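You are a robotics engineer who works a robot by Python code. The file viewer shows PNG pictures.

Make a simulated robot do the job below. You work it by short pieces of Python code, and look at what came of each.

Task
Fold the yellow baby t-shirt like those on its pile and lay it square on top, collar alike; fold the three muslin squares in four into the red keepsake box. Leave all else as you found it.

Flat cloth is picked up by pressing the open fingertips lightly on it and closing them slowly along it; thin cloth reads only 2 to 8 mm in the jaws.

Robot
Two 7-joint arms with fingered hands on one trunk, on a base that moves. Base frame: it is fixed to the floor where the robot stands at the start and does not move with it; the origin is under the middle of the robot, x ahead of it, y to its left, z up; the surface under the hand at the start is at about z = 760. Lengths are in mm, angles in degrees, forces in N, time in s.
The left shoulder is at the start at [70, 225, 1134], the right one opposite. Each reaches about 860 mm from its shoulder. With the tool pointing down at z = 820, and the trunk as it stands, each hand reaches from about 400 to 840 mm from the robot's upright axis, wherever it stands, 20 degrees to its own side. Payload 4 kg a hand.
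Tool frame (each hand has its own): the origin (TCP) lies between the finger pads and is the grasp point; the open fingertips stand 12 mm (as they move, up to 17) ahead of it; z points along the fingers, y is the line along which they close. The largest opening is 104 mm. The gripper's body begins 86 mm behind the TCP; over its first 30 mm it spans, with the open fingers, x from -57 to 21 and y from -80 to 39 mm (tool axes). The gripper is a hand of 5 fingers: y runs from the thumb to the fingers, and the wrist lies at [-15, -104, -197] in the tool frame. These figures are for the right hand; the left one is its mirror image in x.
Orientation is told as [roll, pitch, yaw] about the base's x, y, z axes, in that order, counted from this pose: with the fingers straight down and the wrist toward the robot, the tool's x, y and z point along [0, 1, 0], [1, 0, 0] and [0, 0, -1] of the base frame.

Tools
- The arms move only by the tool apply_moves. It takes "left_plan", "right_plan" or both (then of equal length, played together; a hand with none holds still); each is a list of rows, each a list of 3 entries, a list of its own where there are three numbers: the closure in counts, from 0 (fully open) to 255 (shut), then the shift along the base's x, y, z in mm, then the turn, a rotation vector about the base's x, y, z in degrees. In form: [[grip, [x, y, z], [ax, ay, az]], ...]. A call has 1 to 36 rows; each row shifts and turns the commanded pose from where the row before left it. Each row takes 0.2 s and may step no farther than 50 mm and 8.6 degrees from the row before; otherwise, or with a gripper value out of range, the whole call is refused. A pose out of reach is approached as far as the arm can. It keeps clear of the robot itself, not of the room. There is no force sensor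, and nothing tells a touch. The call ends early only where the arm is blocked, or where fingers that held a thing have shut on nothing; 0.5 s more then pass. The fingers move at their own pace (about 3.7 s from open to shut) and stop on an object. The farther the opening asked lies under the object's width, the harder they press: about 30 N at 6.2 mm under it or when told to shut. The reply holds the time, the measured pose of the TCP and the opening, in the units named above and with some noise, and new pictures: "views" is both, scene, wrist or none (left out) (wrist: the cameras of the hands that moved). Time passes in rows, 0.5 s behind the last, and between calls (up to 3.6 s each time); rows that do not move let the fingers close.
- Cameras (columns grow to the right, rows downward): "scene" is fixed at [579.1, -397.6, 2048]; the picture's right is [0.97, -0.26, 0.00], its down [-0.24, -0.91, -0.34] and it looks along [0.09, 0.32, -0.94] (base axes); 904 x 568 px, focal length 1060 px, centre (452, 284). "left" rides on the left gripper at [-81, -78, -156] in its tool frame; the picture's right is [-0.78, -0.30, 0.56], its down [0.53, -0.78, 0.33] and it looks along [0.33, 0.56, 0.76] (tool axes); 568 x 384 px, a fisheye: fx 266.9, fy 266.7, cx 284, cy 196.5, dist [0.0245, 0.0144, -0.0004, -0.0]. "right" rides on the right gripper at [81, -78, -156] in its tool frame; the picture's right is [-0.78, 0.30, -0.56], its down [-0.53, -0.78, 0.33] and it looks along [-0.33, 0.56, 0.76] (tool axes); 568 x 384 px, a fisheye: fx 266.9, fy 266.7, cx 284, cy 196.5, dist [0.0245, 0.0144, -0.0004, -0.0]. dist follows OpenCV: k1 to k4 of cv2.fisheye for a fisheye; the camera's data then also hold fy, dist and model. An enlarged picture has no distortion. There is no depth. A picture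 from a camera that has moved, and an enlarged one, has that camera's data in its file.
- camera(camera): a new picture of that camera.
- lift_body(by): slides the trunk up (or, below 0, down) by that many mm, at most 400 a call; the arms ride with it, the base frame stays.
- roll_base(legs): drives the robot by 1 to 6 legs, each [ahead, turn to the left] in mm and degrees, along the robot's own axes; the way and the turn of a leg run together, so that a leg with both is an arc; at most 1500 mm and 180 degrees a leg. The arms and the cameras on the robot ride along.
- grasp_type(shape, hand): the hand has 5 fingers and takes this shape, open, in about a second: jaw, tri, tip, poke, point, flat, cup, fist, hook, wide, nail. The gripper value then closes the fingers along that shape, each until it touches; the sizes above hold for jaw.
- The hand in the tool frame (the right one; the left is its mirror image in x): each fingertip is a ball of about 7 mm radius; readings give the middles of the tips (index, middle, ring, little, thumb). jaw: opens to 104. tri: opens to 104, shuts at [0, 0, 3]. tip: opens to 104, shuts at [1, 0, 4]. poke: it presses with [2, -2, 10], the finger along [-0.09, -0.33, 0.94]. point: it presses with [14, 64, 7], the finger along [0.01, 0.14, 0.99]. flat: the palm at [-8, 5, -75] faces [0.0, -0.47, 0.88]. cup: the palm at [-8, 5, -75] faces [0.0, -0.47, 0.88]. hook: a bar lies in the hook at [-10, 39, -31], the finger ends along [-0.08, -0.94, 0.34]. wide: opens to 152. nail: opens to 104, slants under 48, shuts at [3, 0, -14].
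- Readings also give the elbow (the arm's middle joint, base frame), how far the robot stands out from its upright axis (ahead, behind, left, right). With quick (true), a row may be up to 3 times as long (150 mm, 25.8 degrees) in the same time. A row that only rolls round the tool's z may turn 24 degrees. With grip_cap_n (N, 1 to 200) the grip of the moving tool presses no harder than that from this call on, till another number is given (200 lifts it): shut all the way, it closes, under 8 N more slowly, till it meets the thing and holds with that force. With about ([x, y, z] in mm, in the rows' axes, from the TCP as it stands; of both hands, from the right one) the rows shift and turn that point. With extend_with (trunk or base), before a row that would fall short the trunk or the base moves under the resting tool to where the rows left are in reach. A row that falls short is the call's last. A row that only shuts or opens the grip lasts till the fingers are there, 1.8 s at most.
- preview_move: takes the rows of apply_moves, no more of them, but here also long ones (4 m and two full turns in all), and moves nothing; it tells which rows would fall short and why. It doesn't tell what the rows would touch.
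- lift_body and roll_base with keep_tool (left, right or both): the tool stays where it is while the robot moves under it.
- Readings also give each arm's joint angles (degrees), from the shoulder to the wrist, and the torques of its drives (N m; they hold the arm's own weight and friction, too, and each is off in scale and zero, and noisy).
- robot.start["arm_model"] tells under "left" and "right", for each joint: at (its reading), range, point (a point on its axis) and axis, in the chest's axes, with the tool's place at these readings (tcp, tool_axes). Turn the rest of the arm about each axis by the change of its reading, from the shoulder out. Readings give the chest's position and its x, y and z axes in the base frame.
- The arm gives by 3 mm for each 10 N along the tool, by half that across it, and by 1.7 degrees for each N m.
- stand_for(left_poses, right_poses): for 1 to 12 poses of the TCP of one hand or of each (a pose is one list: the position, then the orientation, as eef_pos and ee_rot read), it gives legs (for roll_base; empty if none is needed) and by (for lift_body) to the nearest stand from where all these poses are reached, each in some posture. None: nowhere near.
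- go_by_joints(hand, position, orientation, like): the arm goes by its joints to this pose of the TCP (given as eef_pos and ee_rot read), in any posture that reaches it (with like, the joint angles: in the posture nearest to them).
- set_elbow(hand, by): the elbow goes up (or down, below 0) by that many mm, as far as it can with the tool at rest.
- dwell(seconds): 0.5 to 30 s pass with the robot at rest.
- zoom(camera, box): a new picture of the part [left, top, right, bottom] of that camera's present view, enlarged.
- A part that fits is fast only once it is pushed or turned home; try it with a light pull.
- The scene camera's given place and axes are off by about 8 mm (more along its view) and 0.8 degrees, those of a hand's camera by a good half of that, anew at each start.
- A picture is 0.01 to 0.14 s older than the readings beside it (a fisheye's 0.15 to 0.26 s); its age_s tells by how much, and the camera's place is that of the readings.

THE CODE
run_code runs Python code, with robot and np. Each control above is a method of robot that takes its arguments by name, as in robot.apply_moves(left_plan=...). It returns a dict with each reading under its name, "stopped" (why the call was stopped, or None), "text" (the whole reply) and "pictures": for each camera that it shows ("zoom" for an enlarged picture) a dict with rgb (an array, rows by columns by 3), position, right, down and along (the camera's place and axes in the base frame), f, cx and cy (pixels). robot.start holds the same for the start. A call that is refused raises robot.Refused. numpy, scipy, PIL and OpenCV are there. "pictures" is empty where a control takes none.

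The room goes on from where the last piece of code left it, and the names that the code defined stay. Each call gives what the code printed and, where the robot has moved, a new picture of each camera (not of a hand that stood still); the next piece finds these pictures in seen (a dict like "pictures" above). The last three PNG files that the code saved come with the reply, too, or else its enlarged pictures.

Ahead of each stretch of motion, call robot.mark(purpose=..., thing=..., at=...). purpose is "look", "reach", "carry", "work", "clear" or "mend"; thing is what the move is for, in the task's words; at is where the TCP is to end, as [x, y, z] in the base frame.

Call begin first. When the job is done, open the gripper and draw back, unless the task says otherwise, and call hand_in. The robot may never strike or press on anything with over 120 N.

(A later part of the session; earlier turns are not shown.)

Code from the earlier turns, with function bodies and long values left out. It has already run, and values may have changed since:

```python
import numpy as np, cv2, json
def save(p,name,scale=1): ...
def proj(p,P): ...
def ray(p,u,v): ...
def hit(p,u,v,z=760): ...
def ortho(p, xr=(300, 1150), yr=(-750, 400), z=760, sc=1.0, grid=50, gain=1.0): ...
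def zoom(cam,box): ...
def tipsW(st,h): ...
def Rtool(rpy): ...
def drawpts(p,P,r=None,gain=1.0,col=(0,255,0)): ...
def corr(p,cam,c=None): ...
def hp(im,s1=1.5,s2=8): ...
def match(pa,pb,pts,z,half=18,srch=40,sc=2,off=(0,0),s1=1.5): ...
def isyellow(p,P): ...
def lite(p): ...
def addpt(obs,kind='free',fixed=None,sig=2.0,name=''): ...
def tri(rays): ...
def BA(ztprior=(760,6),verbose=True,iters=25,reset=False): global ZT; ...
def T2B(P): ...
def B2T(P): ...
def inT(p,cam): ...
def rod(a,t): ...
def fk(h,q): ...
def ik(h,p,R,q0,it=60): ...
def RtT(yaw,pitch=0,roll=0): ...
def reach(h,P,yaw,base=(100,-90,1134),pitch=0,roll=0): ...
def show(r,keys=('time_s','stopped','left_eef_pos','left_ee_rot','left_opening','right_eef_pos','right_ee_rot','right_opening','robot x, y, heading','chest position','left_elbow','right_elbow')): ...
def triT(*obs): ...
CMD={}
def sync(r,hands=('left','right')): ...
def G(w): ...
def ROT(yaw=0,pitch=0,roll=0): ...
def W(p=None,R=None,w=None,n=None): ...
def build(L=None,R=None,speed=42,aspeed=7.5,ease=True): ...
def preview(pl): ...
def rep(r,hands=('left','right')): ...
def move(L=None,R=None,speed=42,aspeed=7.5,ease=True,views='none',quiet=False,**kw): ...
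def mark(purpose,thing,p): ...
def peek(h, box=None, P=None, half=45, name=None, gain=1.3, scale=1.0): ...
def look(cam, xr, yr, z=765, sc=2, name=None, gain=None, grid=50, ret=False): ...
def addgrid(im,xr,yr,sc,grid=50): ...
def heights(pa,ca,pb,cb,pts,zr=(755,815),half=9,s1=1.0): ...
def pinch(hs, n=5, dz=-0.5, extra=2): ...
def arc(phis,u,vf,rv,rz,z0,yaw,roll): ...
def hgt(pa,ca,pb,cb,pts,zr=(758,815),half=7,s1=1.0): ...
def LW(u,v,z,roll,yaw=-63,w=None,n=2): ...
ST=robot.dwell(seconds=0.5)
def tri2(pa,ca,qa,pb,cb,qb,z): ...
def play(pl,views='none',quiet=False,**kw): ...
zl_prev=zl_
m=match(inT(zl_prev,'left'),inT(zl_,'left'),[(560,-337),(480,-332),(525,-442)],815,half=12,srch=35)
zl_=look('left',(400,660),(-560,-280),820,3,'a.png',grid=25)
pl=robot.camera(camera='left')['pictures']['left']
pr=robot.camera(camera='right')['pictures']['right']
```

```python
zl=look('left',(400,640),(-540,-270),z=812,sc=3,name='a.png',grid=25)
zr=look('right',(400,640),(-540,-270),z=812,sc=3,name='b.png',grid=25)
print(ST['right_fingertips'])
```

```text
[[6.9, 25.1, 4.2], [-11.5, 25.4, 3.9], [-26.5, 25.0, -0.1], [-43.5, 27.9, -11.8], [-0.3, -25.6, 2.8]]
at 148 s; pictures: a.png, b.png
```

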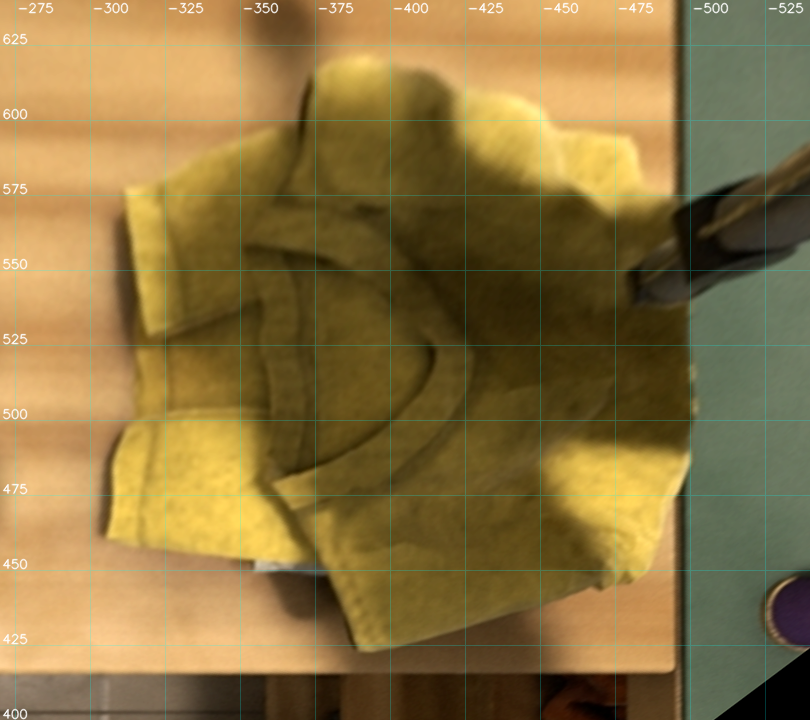

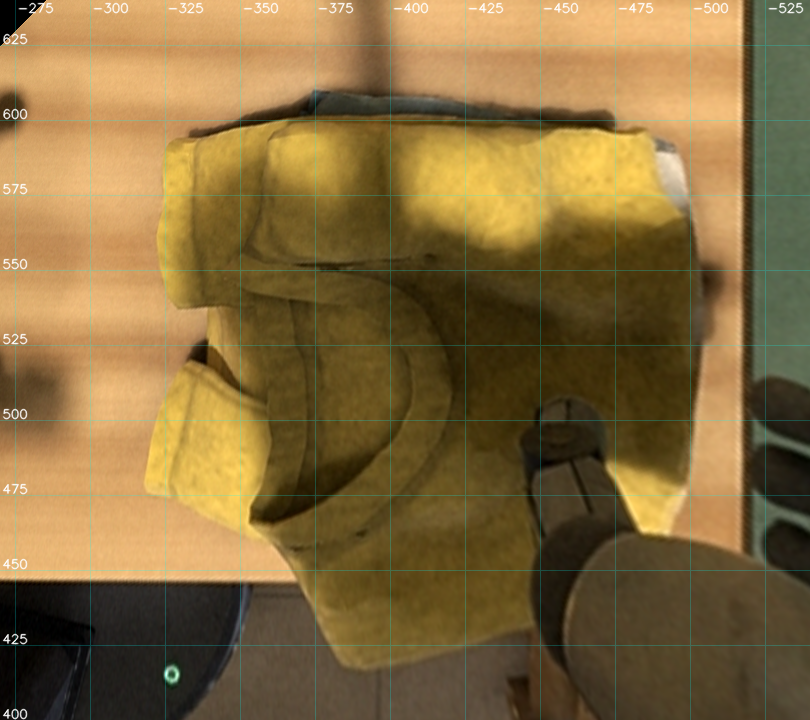

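```python
for c,p in (('left',zl),('right',zr)):
    q=inT(p,c); print(c,np.round(q['position']))
for u in (500,525,545):
    print([ (v,z,s) for (_,v,z,s) in hgt(zl,'left',zr,'right',[(u,v) for v in (-325,-345,-365,-385,-405,-425,-445,-465,-475,-485)],zr=(785,850))])
# silhouette rays
cl=inT(zl,'left')['position']; cr=inT(zr,'right')['position']
for z in (800,805,810,815,820,825):
    print(z, round(cl[1]+(-501-cl[1])*(cl[2]-z)/(cl[2]-812),1), round(cr[1]+(-502-cr[1])*(cr[2]-z)/(cr[2]-812),1))
```

```text
left [ 454. -273. 1035.]
right [ 601. -392. 1017.]
[(-325, 785.0, 0.55), (-345, 808.0, 0.32), (-365, 831.0, 0.63), (-385, 835.0, 0.76), (-405, 831.5, 0.84), (-425, 815.0, 0.56), (-445, 804.5, 0.31), (-465, 823.5, 0.55), (-475, 822.0, 0.54), (-485, 820.0, 0.39)]
[(-325, 792.5, 0.38), (-345, 845.0, 0.35), (-365, 815.5, 0.53), (-385, 813.5, 0.44), (-405, 838.5, 0.54), (-425, 825.0, 0.65), (-445, 820.5, 0.37), (-465, 819.5, 0.39), (-475, 813.5, 0.48), (-485, 833.0, 0.48)]
[(-325, 800.5, 0.74), (-345, 800.0, 0.52), (-365, 830.5, 0.81), (-385, 810.0, 0.55), (-405, 807.0, 0.54), (-425, 849.5, 0.67), (-445, 820.0, 0.61), (-465, 839.0, 0.36), (-475, 830.0, 0.43), (-485, 842.0, 0.37)]
800 -513.2 -508.4
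805 -508.1 -505.8
810 -503.0 -503.1
815 -497.9 -500.4
820 -492.8 -497.7
825 -487.7 -495.0
at 148 s; pictures: none, as the robot has not moved
```

```python
mark('mend','yellow t-shirt: take its folded end to set it square on the pile',[528,-488,809])
r=move(R=[W([528,-490,832],w=26,n=3),W([528,-489,809],n=3),W(n=1)])
print(ST['right_fingertips'])
peek('right',P=[528,-490,800],half=70,name='a.png',gain=1.5); peek('left',P=[528,-490,805],half=50,name='b.png',gain=1.7)
```

```text
t 150.1 right [ 529.1 -487.8  809.6] err [1.1 1.2 0.6] [-0.1  0.  -0.2] open 25.9 elbowT [ 233. -493. 1078.] chestz 1154.6
    q [71.5, 46.1, -87.8, 83.6, 45.1, -94.5, 117.8] tq [17.16, 1.41, 8.45, -0.36, -0.51, -0.27, -0.18] 
    tips [[5.8, 19.4, 3.9], [-11.0, 19.6, 4.0], [-26.7, 20.6, 0.0], [-42.6, 22.8, -11.7], [0.1, -20.8, 3.1]]
[[5.8, 19.4, 3.9], [-11.0, 19.6, 4.0], [-26.7, 20.6, 0.0], [-42.6, 22.8, -11.7], [0.1, -20.8, 3.1]]
at 150 s; pictures: scene, right, a.png, b.png
```

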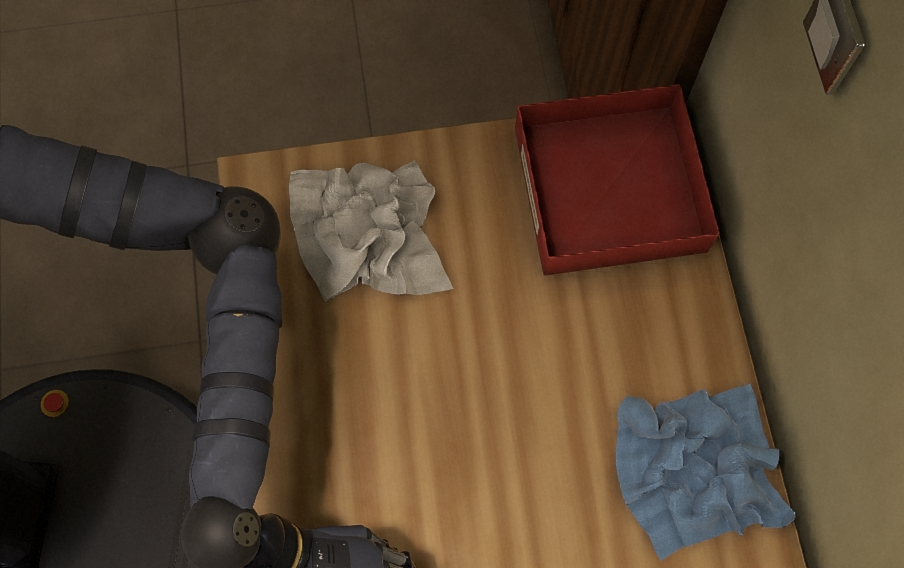

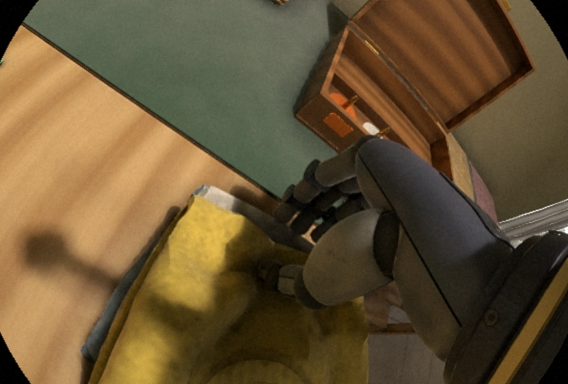

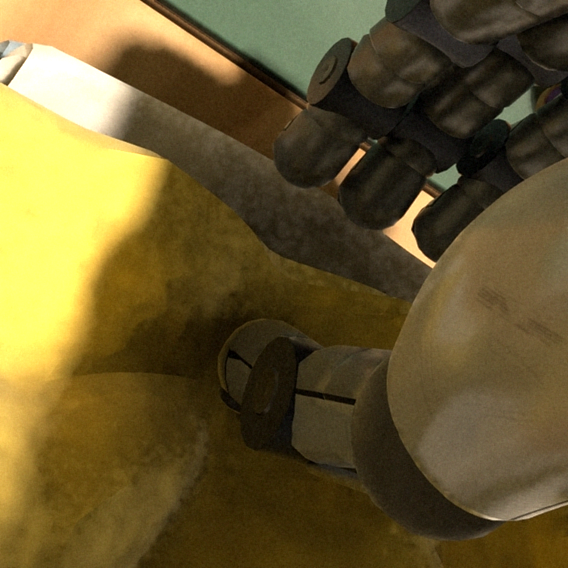

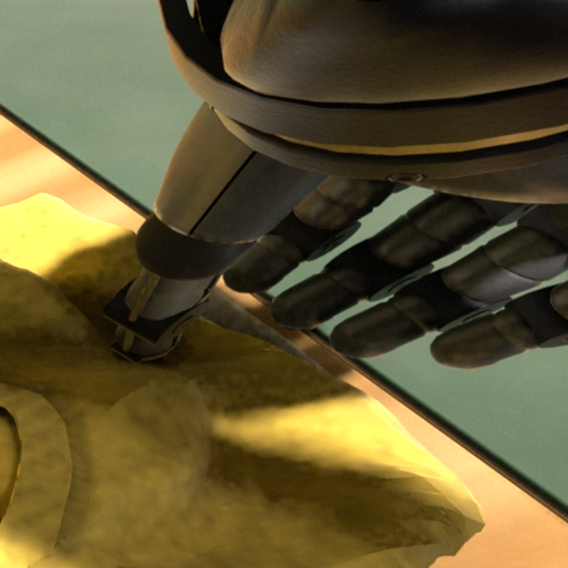

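```python
r=pinch({'right':-1},n=5,dz=-1.5)
p0=CMD['right']['p'].copy()
r=move(R=[W(p0+[0,-3,20],n=2),W(p0+[0,-10,55],n=3),W(n=1)])
save(robot.camera(camera='left')['pictures']['left']['rgb']*1.3,'a.png',2)
peek('right',P=CMD['right']['p'],half=90,name='b.png',gain=1.5)
```

```text
t 151.7 right [ 529.4 -475.3  807.8] err [1.4 0.4 0.3] [-0.1  0.  -0.2] open 0.0 elbowT [ 236. -490. 1075.] chestz 1154.6
    q [71.0, 45.1, -87.7, 84.4, 44.9, -95.7, 119.2] tq [16.74, 1.6, 8.09, 0.09, -0.38, -0.31, -0.19] 
    tips [[6.2, 7.6, 4.9], [-11.2, 3.3, 4.6], [-27.8, 2.7, 1.0], [-43.0, 2.3, -12.6], [0.4, -6.4, 5.4]]
t 153.4 right [ 529.7 -484.7  863. ] err [1.7 1.  0.5] [-0.1  0.  -0.2] open 0.0 elbowT [ 231. -500. 1101.] chestz 1154.0
    q [76.8, 47.7, -86.8, 87.4, 48.2, -99.9, 115.9] tq [16.73, 1.18, 8.6, -0.27, -0.7, -0.3, -0.04] 
    tips [[9.0, 5.5, 5.4], [-11.7, -1.5, 2.7], [-27.8, 4.6, 0.7], [-42.5, 5.2, -12.0], [-1.7, 3.7, -0.4]]
at 153 s; pictures: scene, right, a.png, b.png
```

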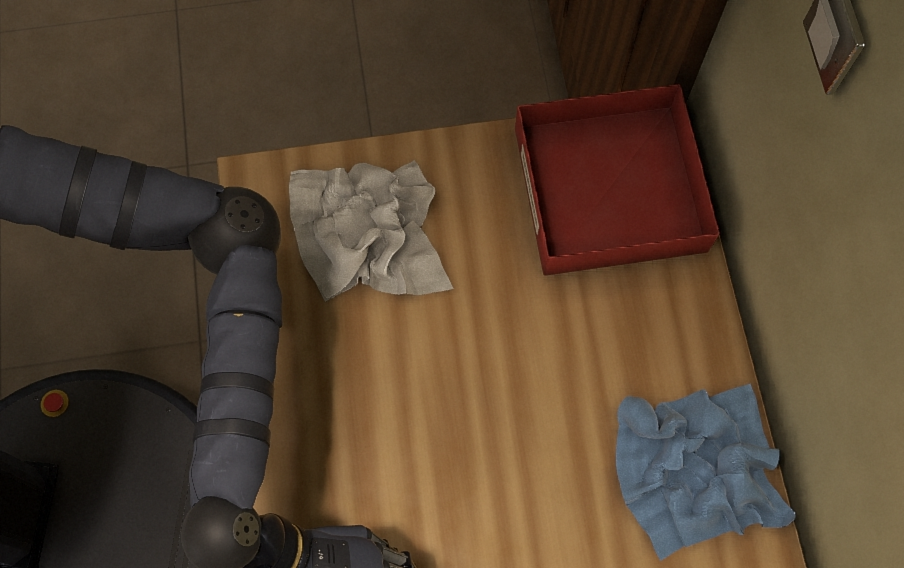

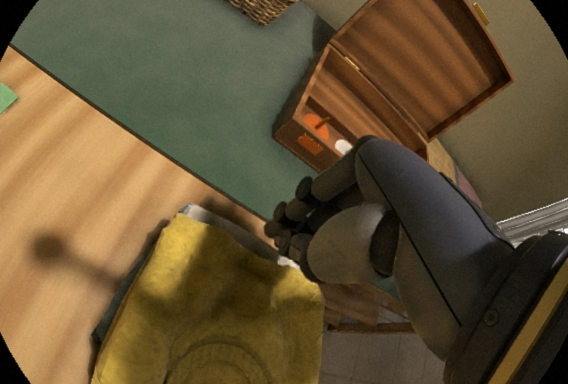

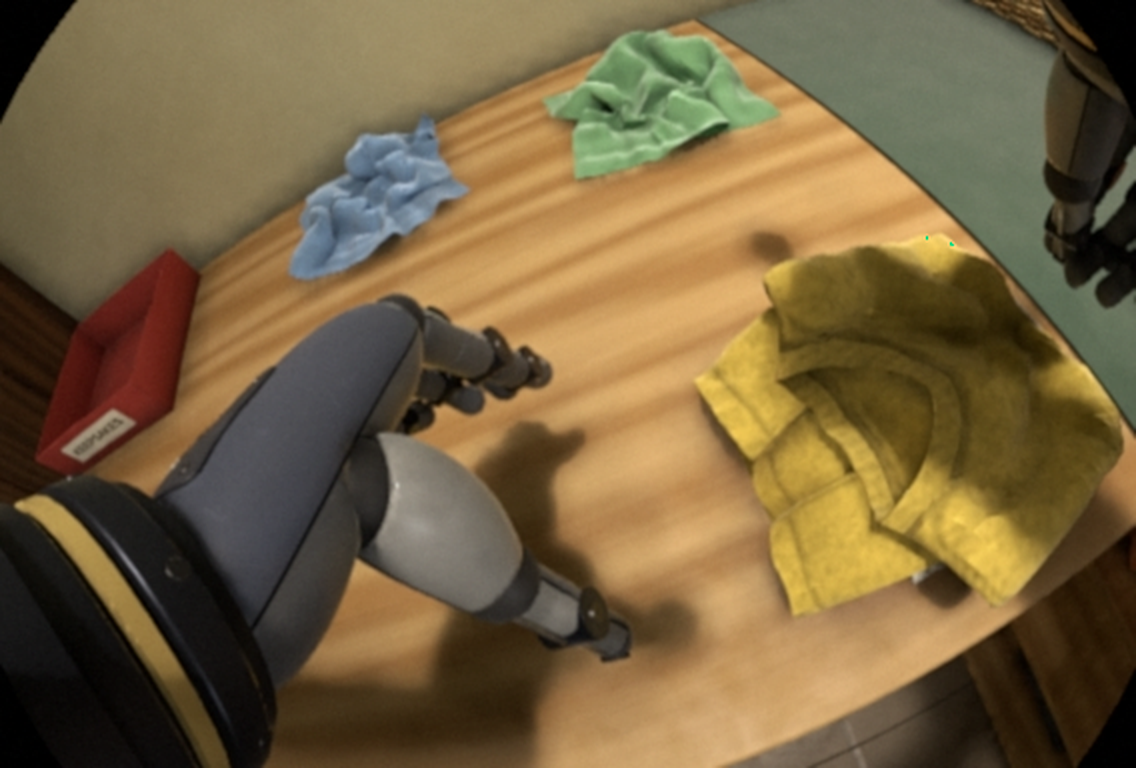

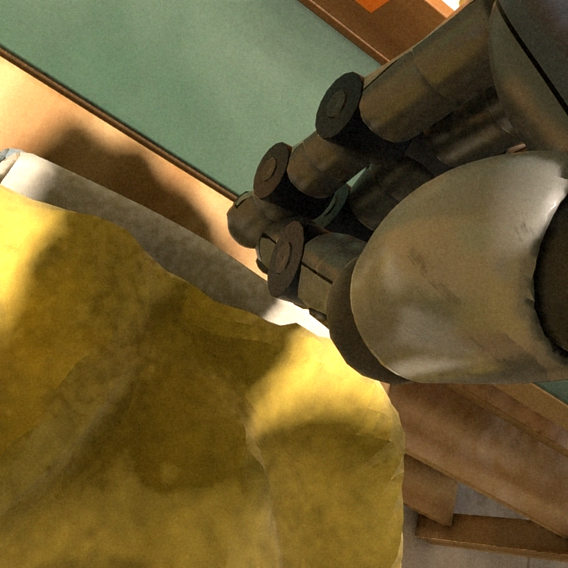

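```python
zl=look('left',(400,640),(-540,-270),z=808,sc=3,name='a.png',grid=25)
zr=look('right',(400,640),(-540,-270),z=808,sc=3,name='b.png',grid=25)
```

```text
at 153 s; pictures: a.png, b.png
```

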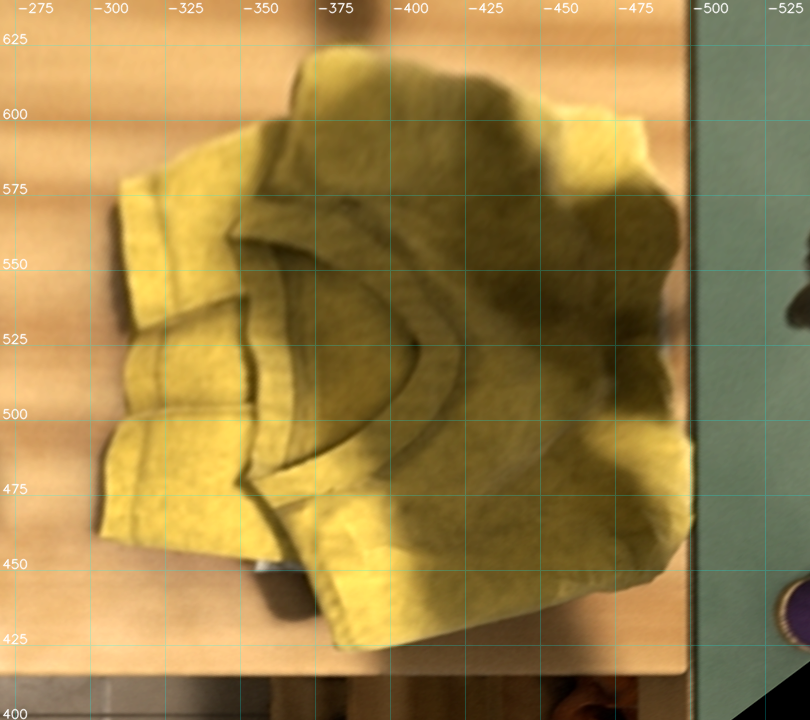

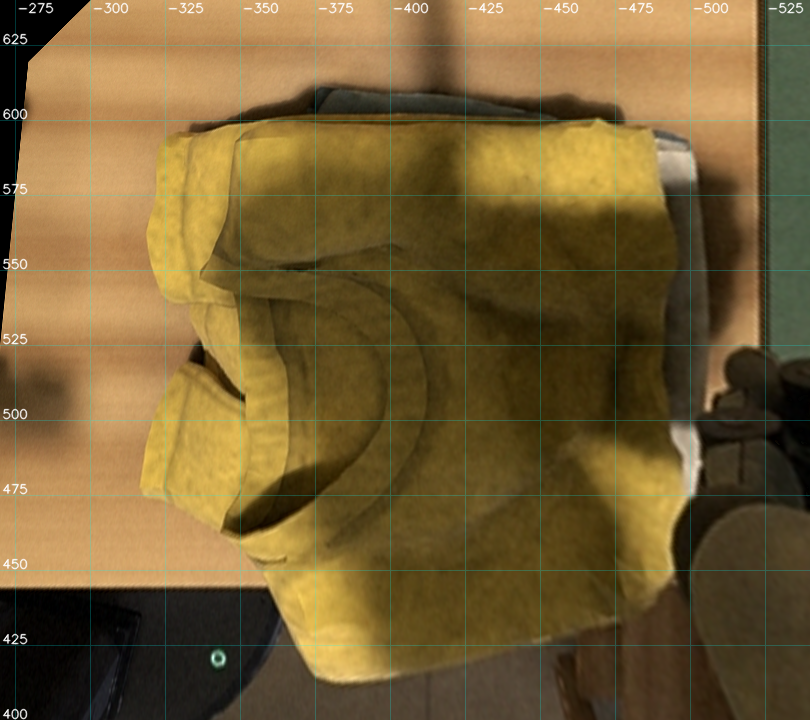

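```python
mark('mend','yellow t-shirt: deeper bite of its folded end',[527,-467,806])
r=move(R=[W([527,-470,850],w=48,n=5),W([527,-468,825],n=2),W([527,-468,806],n=3),W(n=1)])
peek('right',P=[527,-470,800],half=80,name='a.png',gain=1.5); peek('left',P=[527,-470,805],half=55,name='b.png',gain=1.7)
```

```text
t 155.9 right [ 528.3 -467.1  807.1] err [1.3 0.9 1.1] [ 0.   0.  -0.3] open 48.0 elbowT [ 238. -489. 1073.] chestz 1154.0
    q [70.9, 44.7, -87.6, 85.3, 45.0, -96.5, 120.1] tq [16.97, 2.87, 7.87, -0.16, -0.63, -0.43, -0.17] 
    tips [[6.0, 30.6, 4.7], [-11.1, 31.1, 4.3], [-28.1, 32.3, -0.1], [-42.1, 34.5, -12.0], [-0.2, -32.2, 2.5]]
at 156 s; pictures: scene, right, a.png, b.png
```

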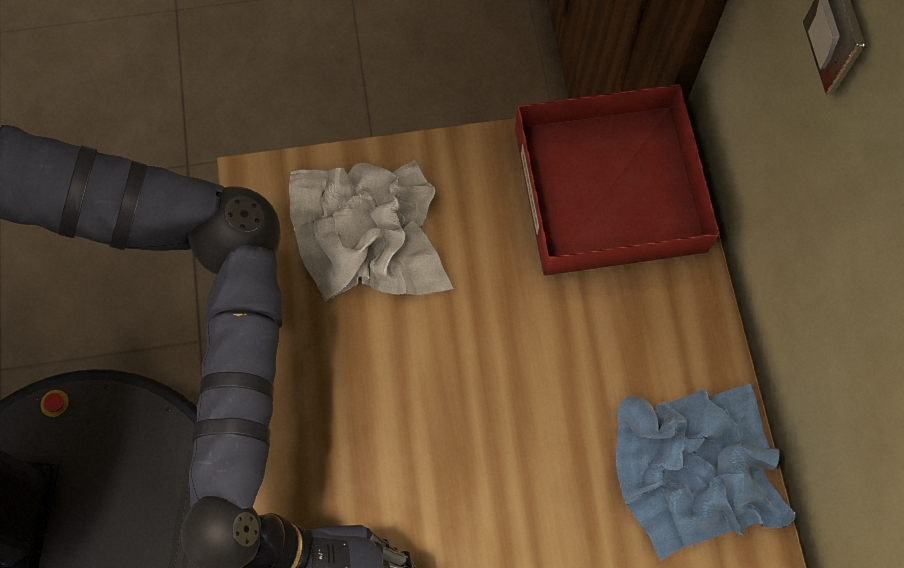

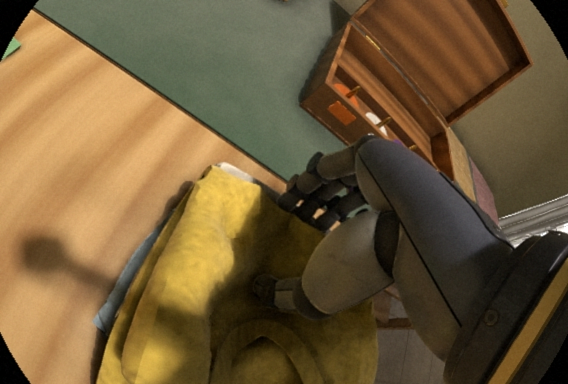

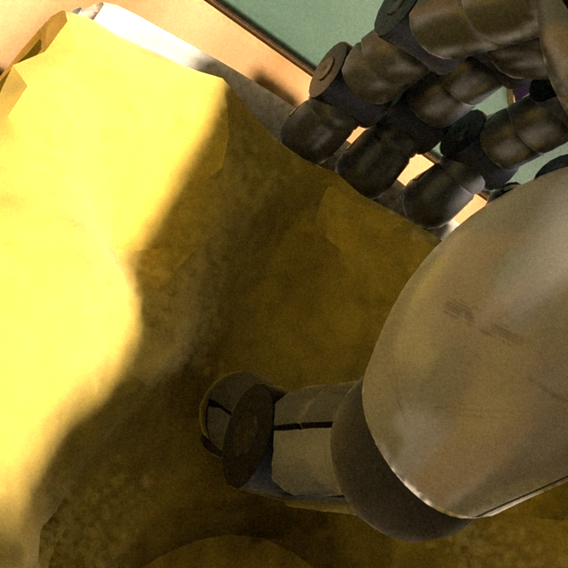

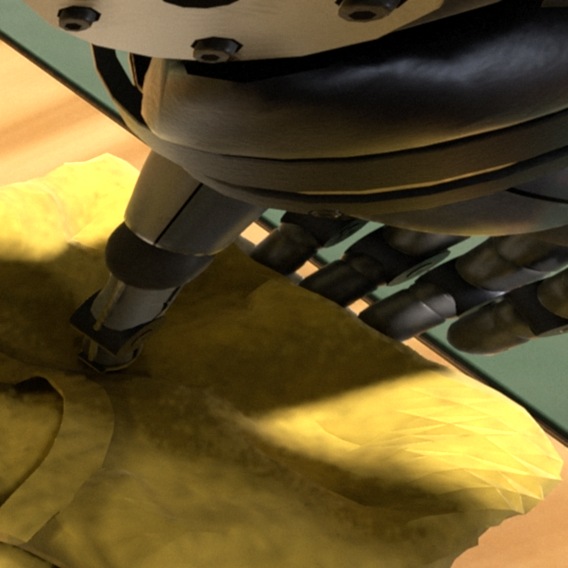

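```python
r=pinch({'right':-1},n=8,dz=0)
peek('right',P=CMD['right']['p'],half=70,name='a.png',gain=1.6); peek('left',P=CMD['right']['p'],half=55,name='b.png',gain=1.7)
```

```text
t 158.0 right [ 529.  -441.8  806.7] err [2.  1.5 0.7] [-0.1  0.  -0.2] open 0.0 elbowT [ 248. -481. 1073.] chestz 1153.9
    q [71.4, 42.7, -88.7, 87.0, 45.7, -98.7, 123.3] tq [16.49, 0.97, 7.71, 0.58, -0.09, -0.23, -0.17] 
    tips [[6.6, 6.6, 4.8], [-10.9, 5.0, 5.6], [-28.3, 4.2, 1.4], [-42.9, 3.9, -12.6], [-1.0, -12.4, 5.1]]
at 158 s; pictures: scene, right, a.png, b.png
```

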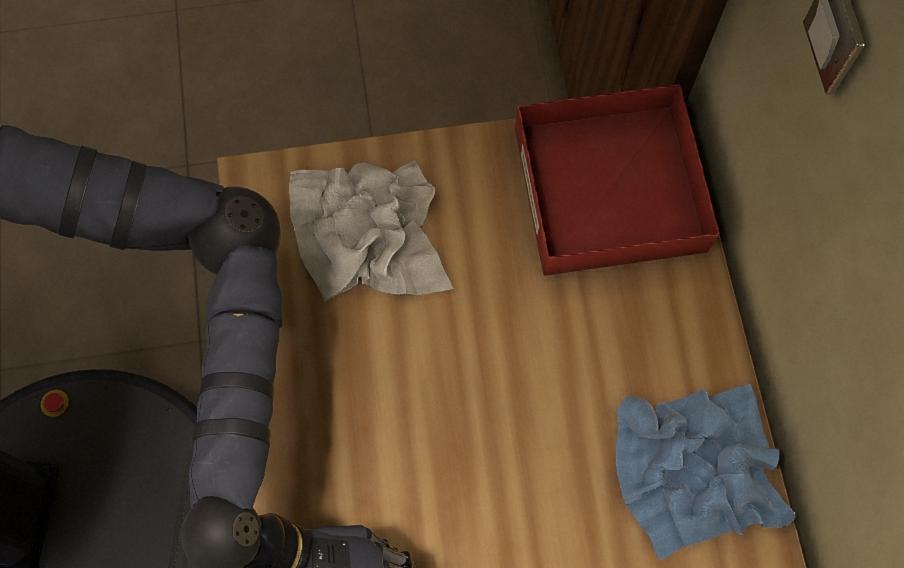

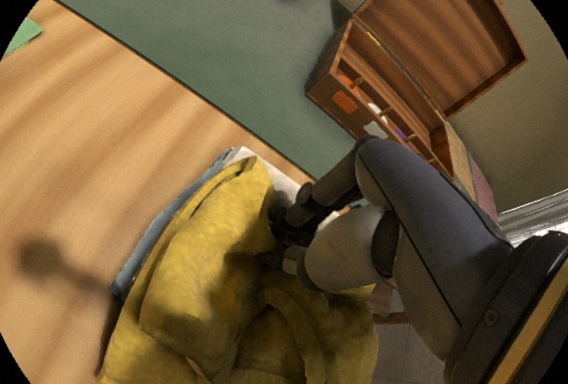

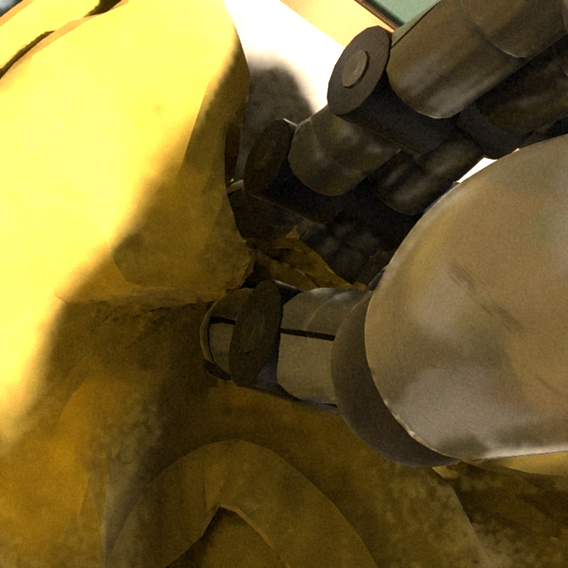

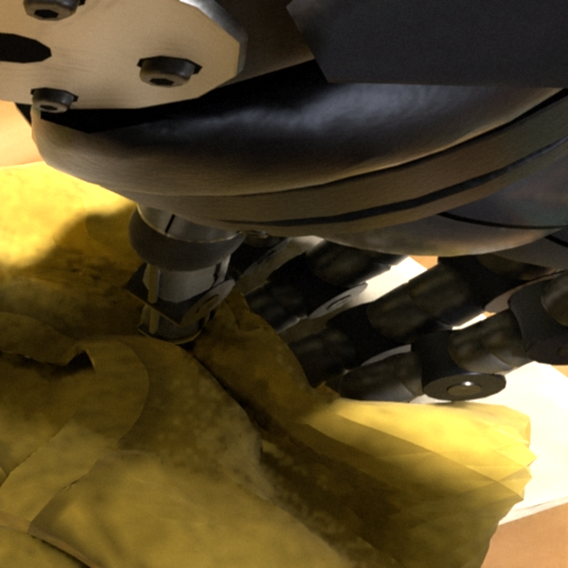

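```python
p0=CMD['right']['p'].copy(); print(p0)
mark('mend','yellow t-shirt: draw it square onto the pile',p0+[0,-35,6])
r=move(R=[W(p0+[0,-2,15],n=2),W(p0+[0,-14,45],n=3),W(n=1)])
zl=look('left',(400,640),(-540,-270),z=800,sc=3,name='a.png',grid=25)
zr=look('right',(400,640),(-540,-270),z=800,sc=3,name='b.png',grid=25)
```

```text
[ 527.  -443.3  806. ]
t 159.9 right [ 528.6 -456.1  851.3] err [1.6 1.2 0.3] [-0.1  0.  -0.2] open 0.0 elbowT [ 240. -492. 1091.] chestz 1153.9
    q [74.8, 45.4, -86.2, 89.4, 47.5, -102.1, 119.7] tq [17.94, 2.08, 9.06, 0.1, -0.79, -0.35, -0.14] 
    tips [[7.1, 4.7, 4.3], [-10.3, 5.6, 5.7], [-28.1, 0.5, 1.2], [-42.4, 1.7, -12.2], [0.4, -9.5, 4.0]]
at 160 s; pictures: scene, right, a.png, b.png
```

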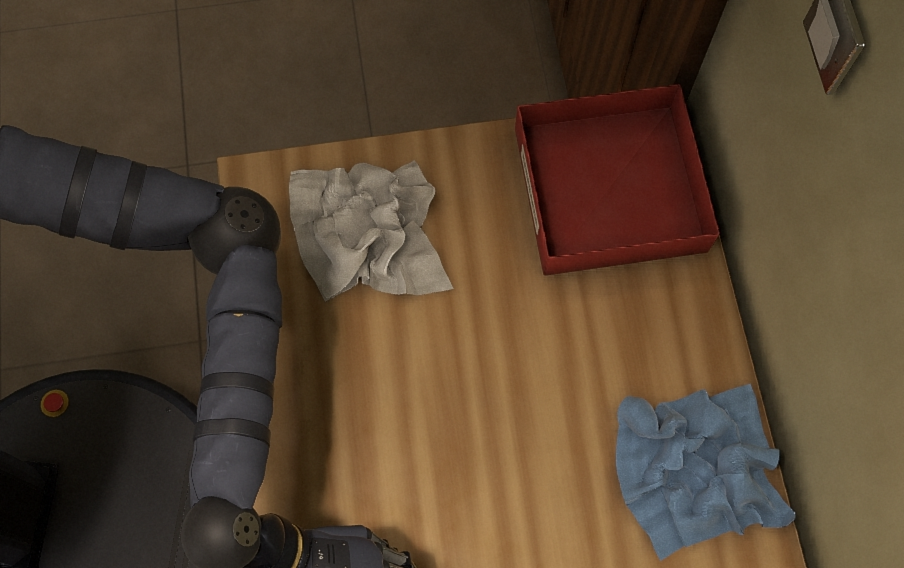

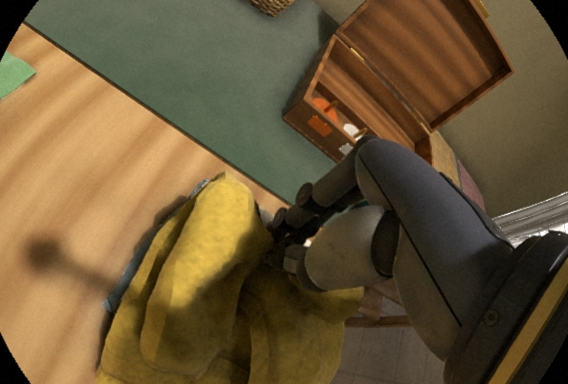

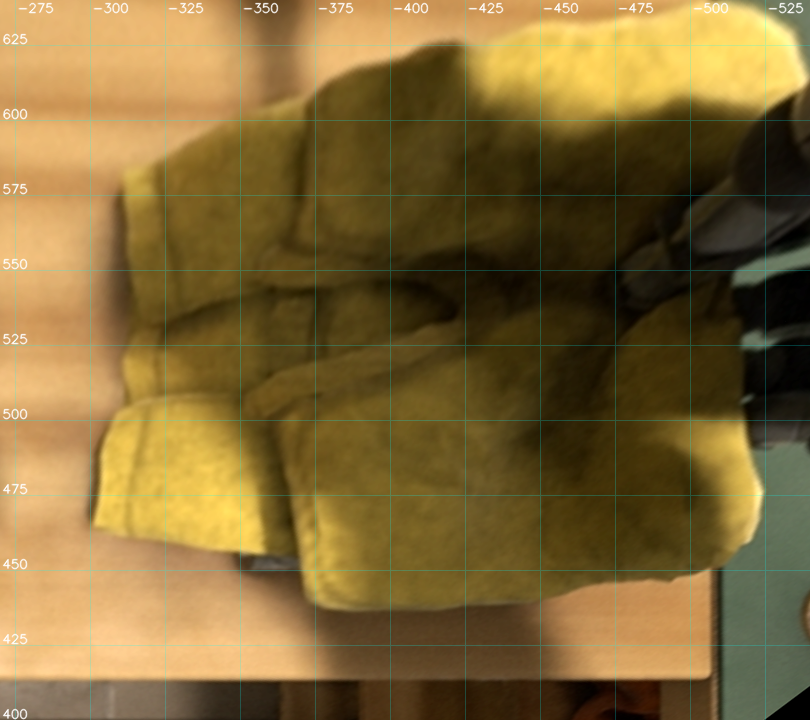

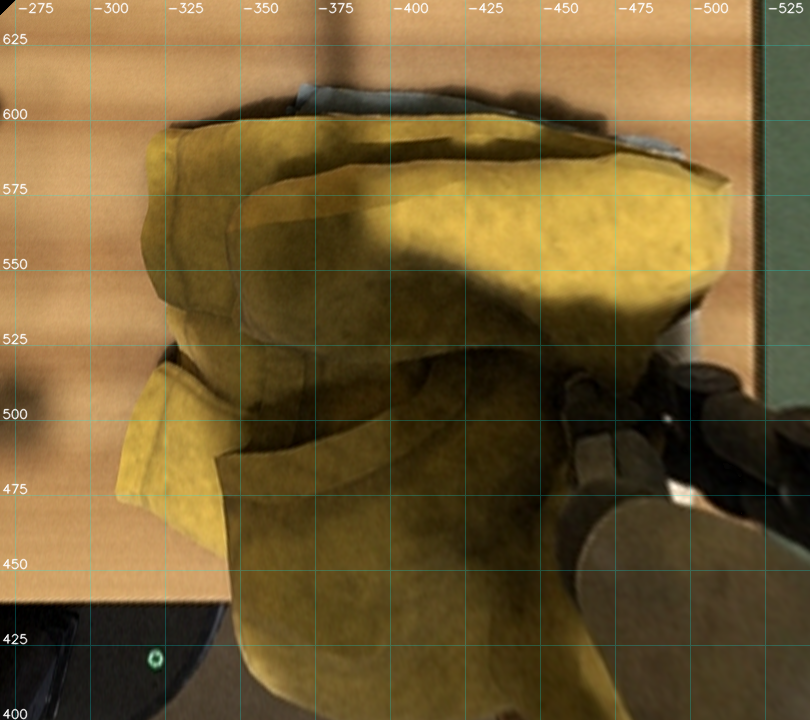

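```python
r=move(R=[W([528,-492,856],n=4),W(n=1)])
zl=look('left',(400,640),(-540,-270),z=800,sc=3,name='a.png',grid=25)
zr=look('right',(400,640),(-540,-270),z=800,sc=3,name='b.png',grid=25)
```

```text
t 161.9 right [ 530.  -490.6  856.3] err [2.  1.4 0.3] [-0.1  0.  -0.2] open 0.0 elbowT [ 229. -500. 1100.] chestz 1154.0
    q [76.5, 47.9, -87.4, 86.5, 48.1, -98.5, 115.6] tq [17.18, 2.45, 9.11, 0.34, -0.94, -0.41, -0.04] 
    tips [[7.1, 4.7, 4.3], [-10.3, 5.6, 5.7], [-28.1, 0.5, 1.2], [-42.4, 1.7, -12.2], [0.4, -9.5, 4.0]]
at 163 s; pictures: scene, right, a.png, b.png
```

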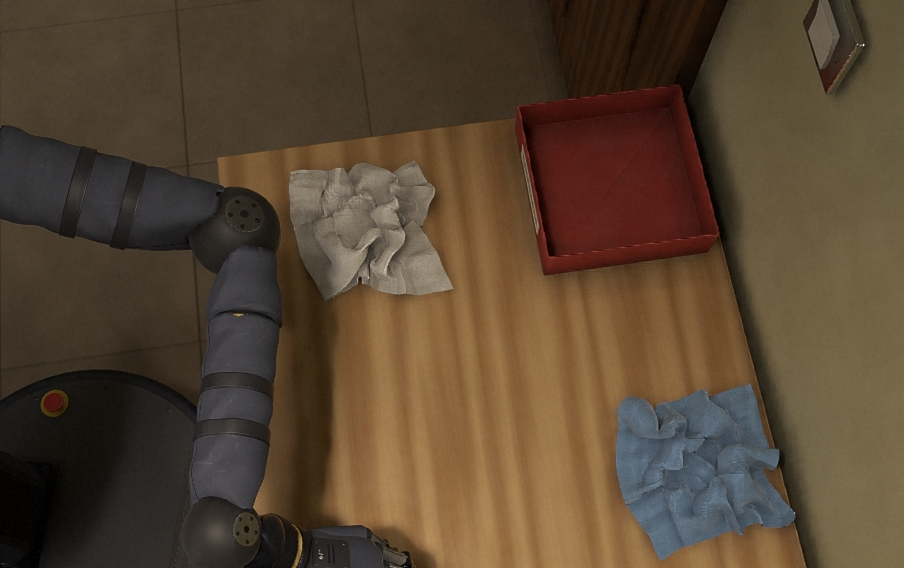

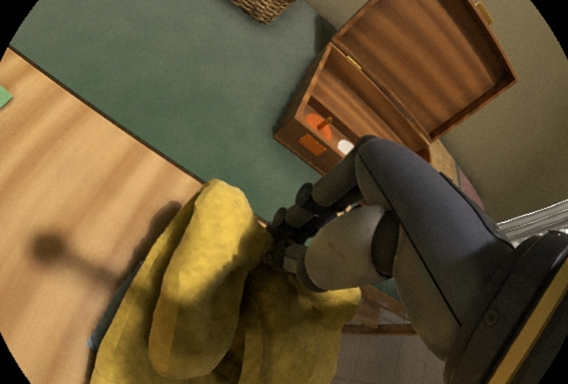

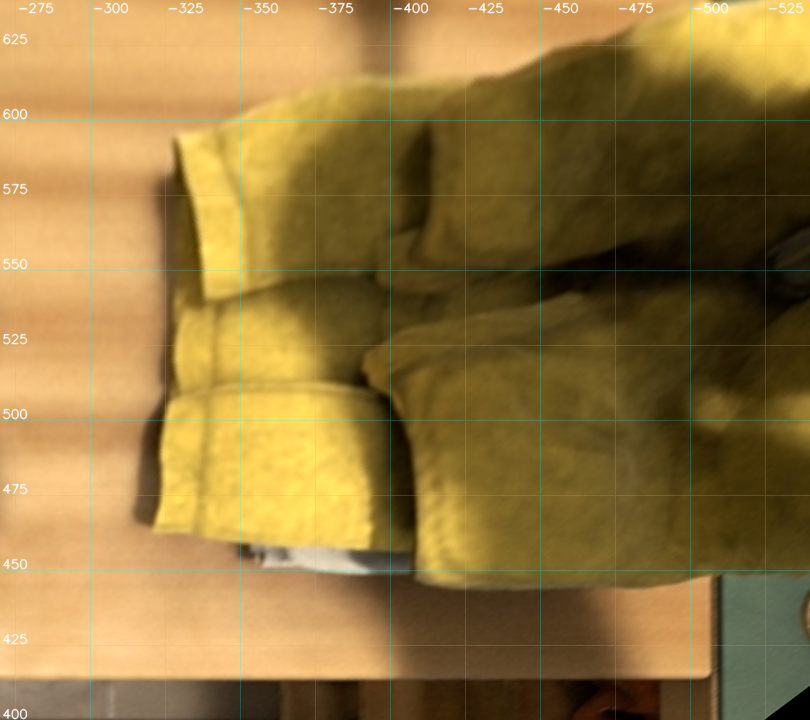

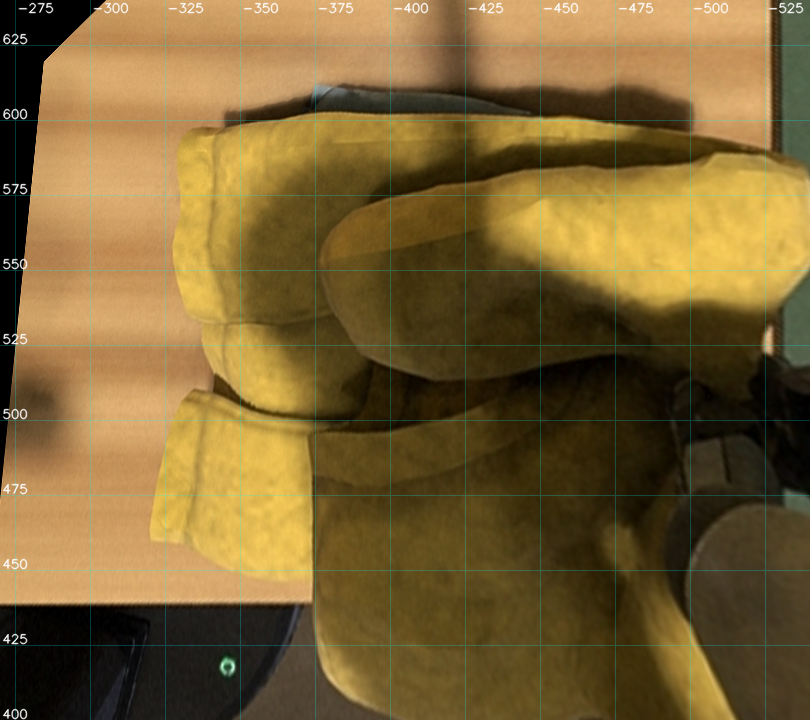

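```python
r=move(R=[W([528,-505,855],n=2),W([528,-513,835],n=2),W([528,-515,814],n=2)],quiet=True)
mark('clear','yellow t-shirt on its pile',[528,-470,875])
r=move(R=[W([528,-515,814],w=30,n=4),W([528,-508,835],w=36,n=2),W([528,-480,875],n=3),W(n=1)])
zl=look('left',(400,640),(-560,-290),z=808,sc=3,name='a.png',grid=25)
zr=look('right',(400,640),(-560,-290),z=808,sc=3,name='b.png',grid=25)
save(np.clip(robot.camera(camera='left')['pictures']['left']['rgb']*1.3,0,255),'c.png',2)
```

```text
t 167.0 right [ 530.  -478.4  875.5] err [2.  1.6 0.5] [-0.1 -0.1 -0.2] open 35.4 elbowT [ 232. -499. 1106.] chestz 1154.6
    q [77.8, 47.5, -86.3, 88.6, 48.8, -101.7, 116.1] tq [17.66, 1.3, 8.79, -0.47, -0.6, -0.43, -0.18] 
    tips [[5.9, 25.0, 4.1], [-10.9, 25.2, 4.0], [-27.3, 25.5, 1.0], [-41.5, 27.3, -11.8], [0.2, -25.9, 3.5]]
at 167 s; pictures: scene, right, a.png, b.png, c.png
```

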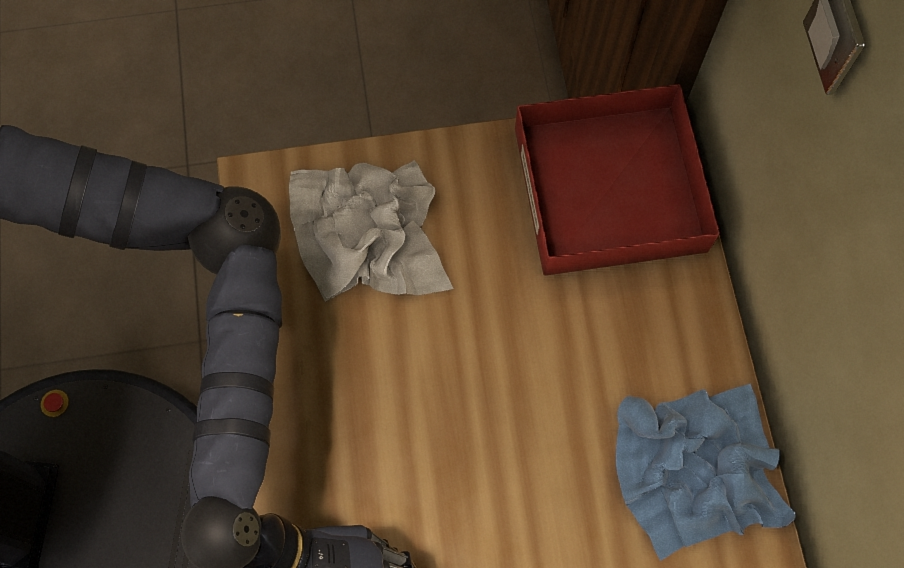

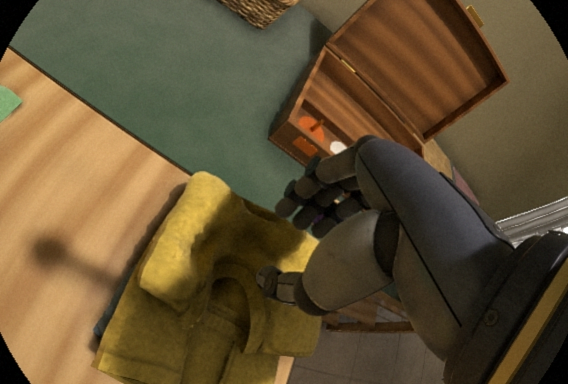

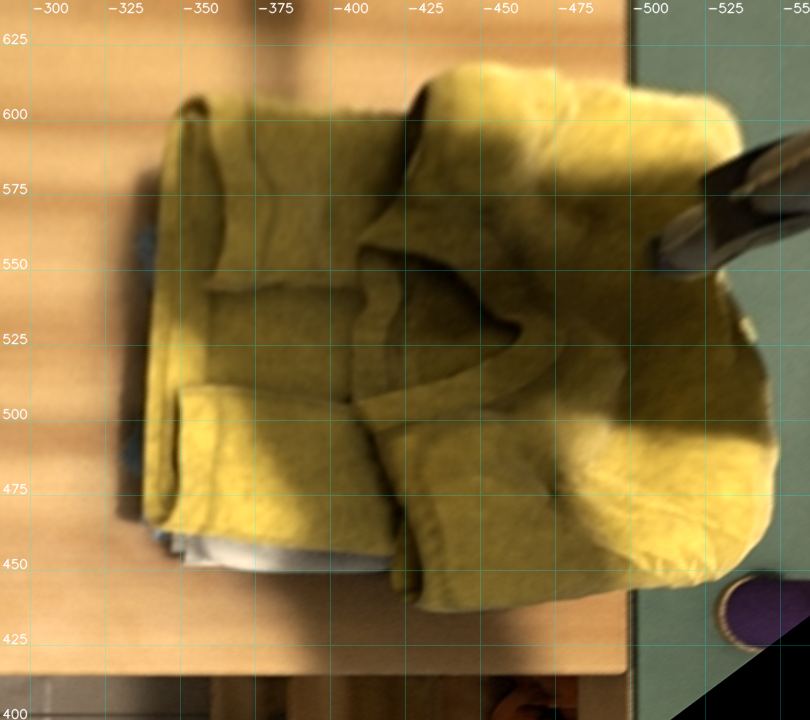

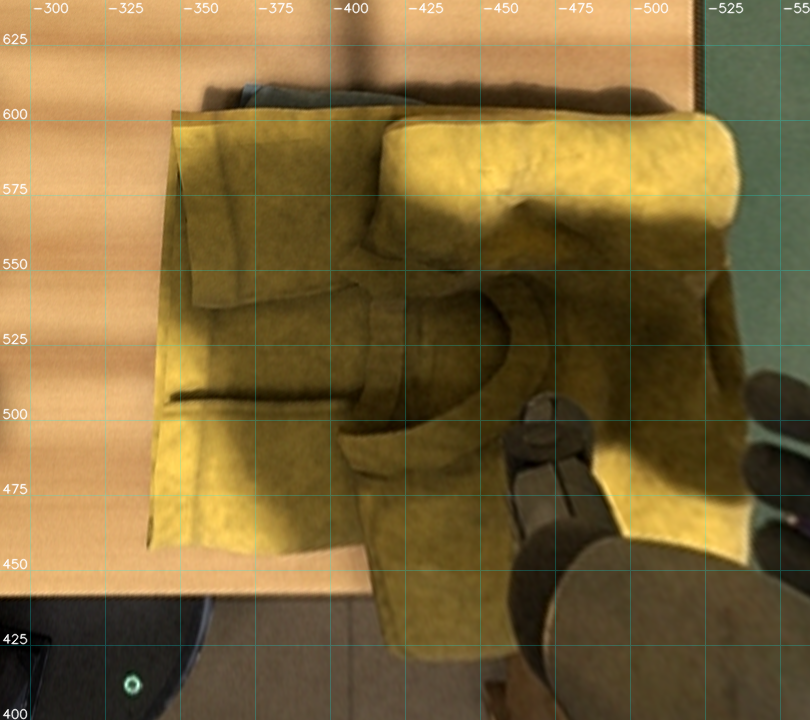

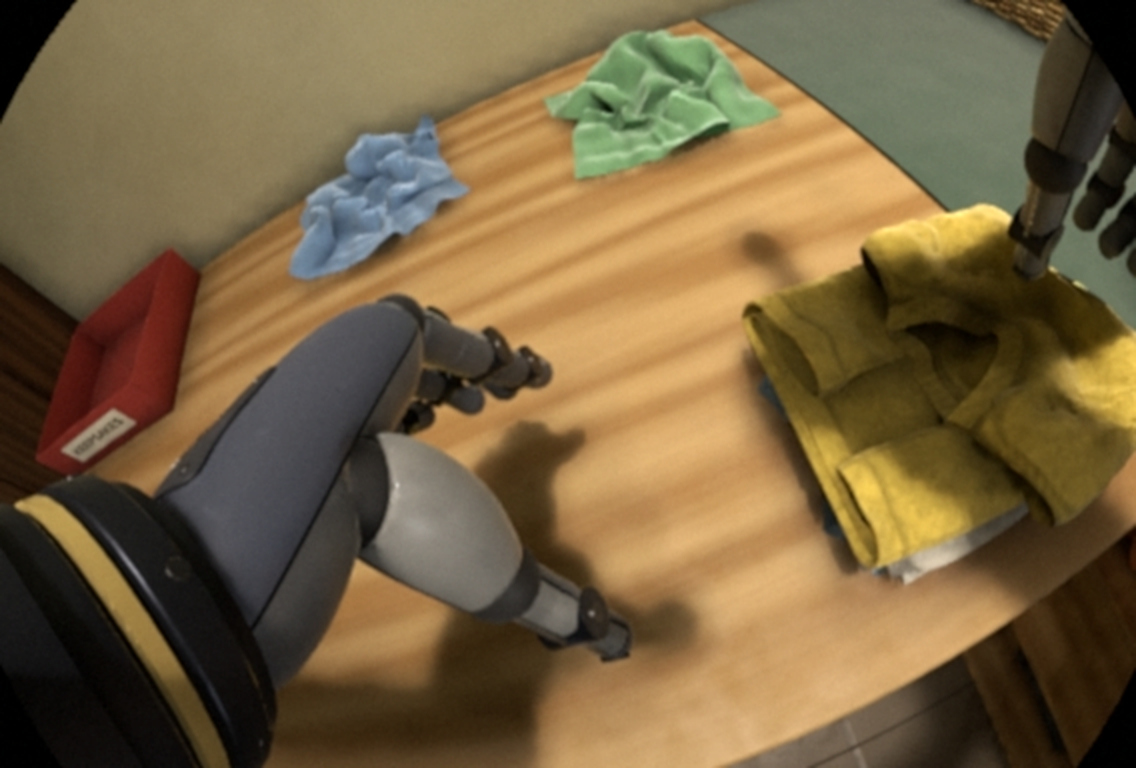

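```python
print(CMD['right']['p'])
mark('mend','yellow t-shirt: stroke the collar half even with the hem',[533,-385,812])
r=move(R=[W([530,-450,840],n=3),W([530,-446,812],n=3),W([532,-411,812],n=5),W(n=1)])
zl=look('left',(400,640),(-560,-290),z=812,sc=3,name='a.png',grid=25)
zr=look('right',(400,640),(-560,-290),z=812,sc=3,name='b.png',grid=25)
```

```text
[ 528. -480.  875.]
t 169.5 right [ 533.3 -409.4  812.4] err [1.3 1.6 0.4] [-0.1  0.  -0.2] open 35.5 elbowT [ 262. -470. 1070.] chestz 1153.9
    q [71.6, 39.4, -88.3, 88.2, 46.3, -102.2, 126.2] tq [17.46, 1.47, 8.3, 0.54, -0.59, -0.48, -0.12] 
    tips [[5.9, 25.0, 4.1], [-10.9, 25.2, 4.0], [-27.0, 24.2, 0.4], [-41.5, 27.3, -11.8], [0.2, -25.9, 3.5]]
at 170 s; pictures: scene, right, a.png, b.png
```

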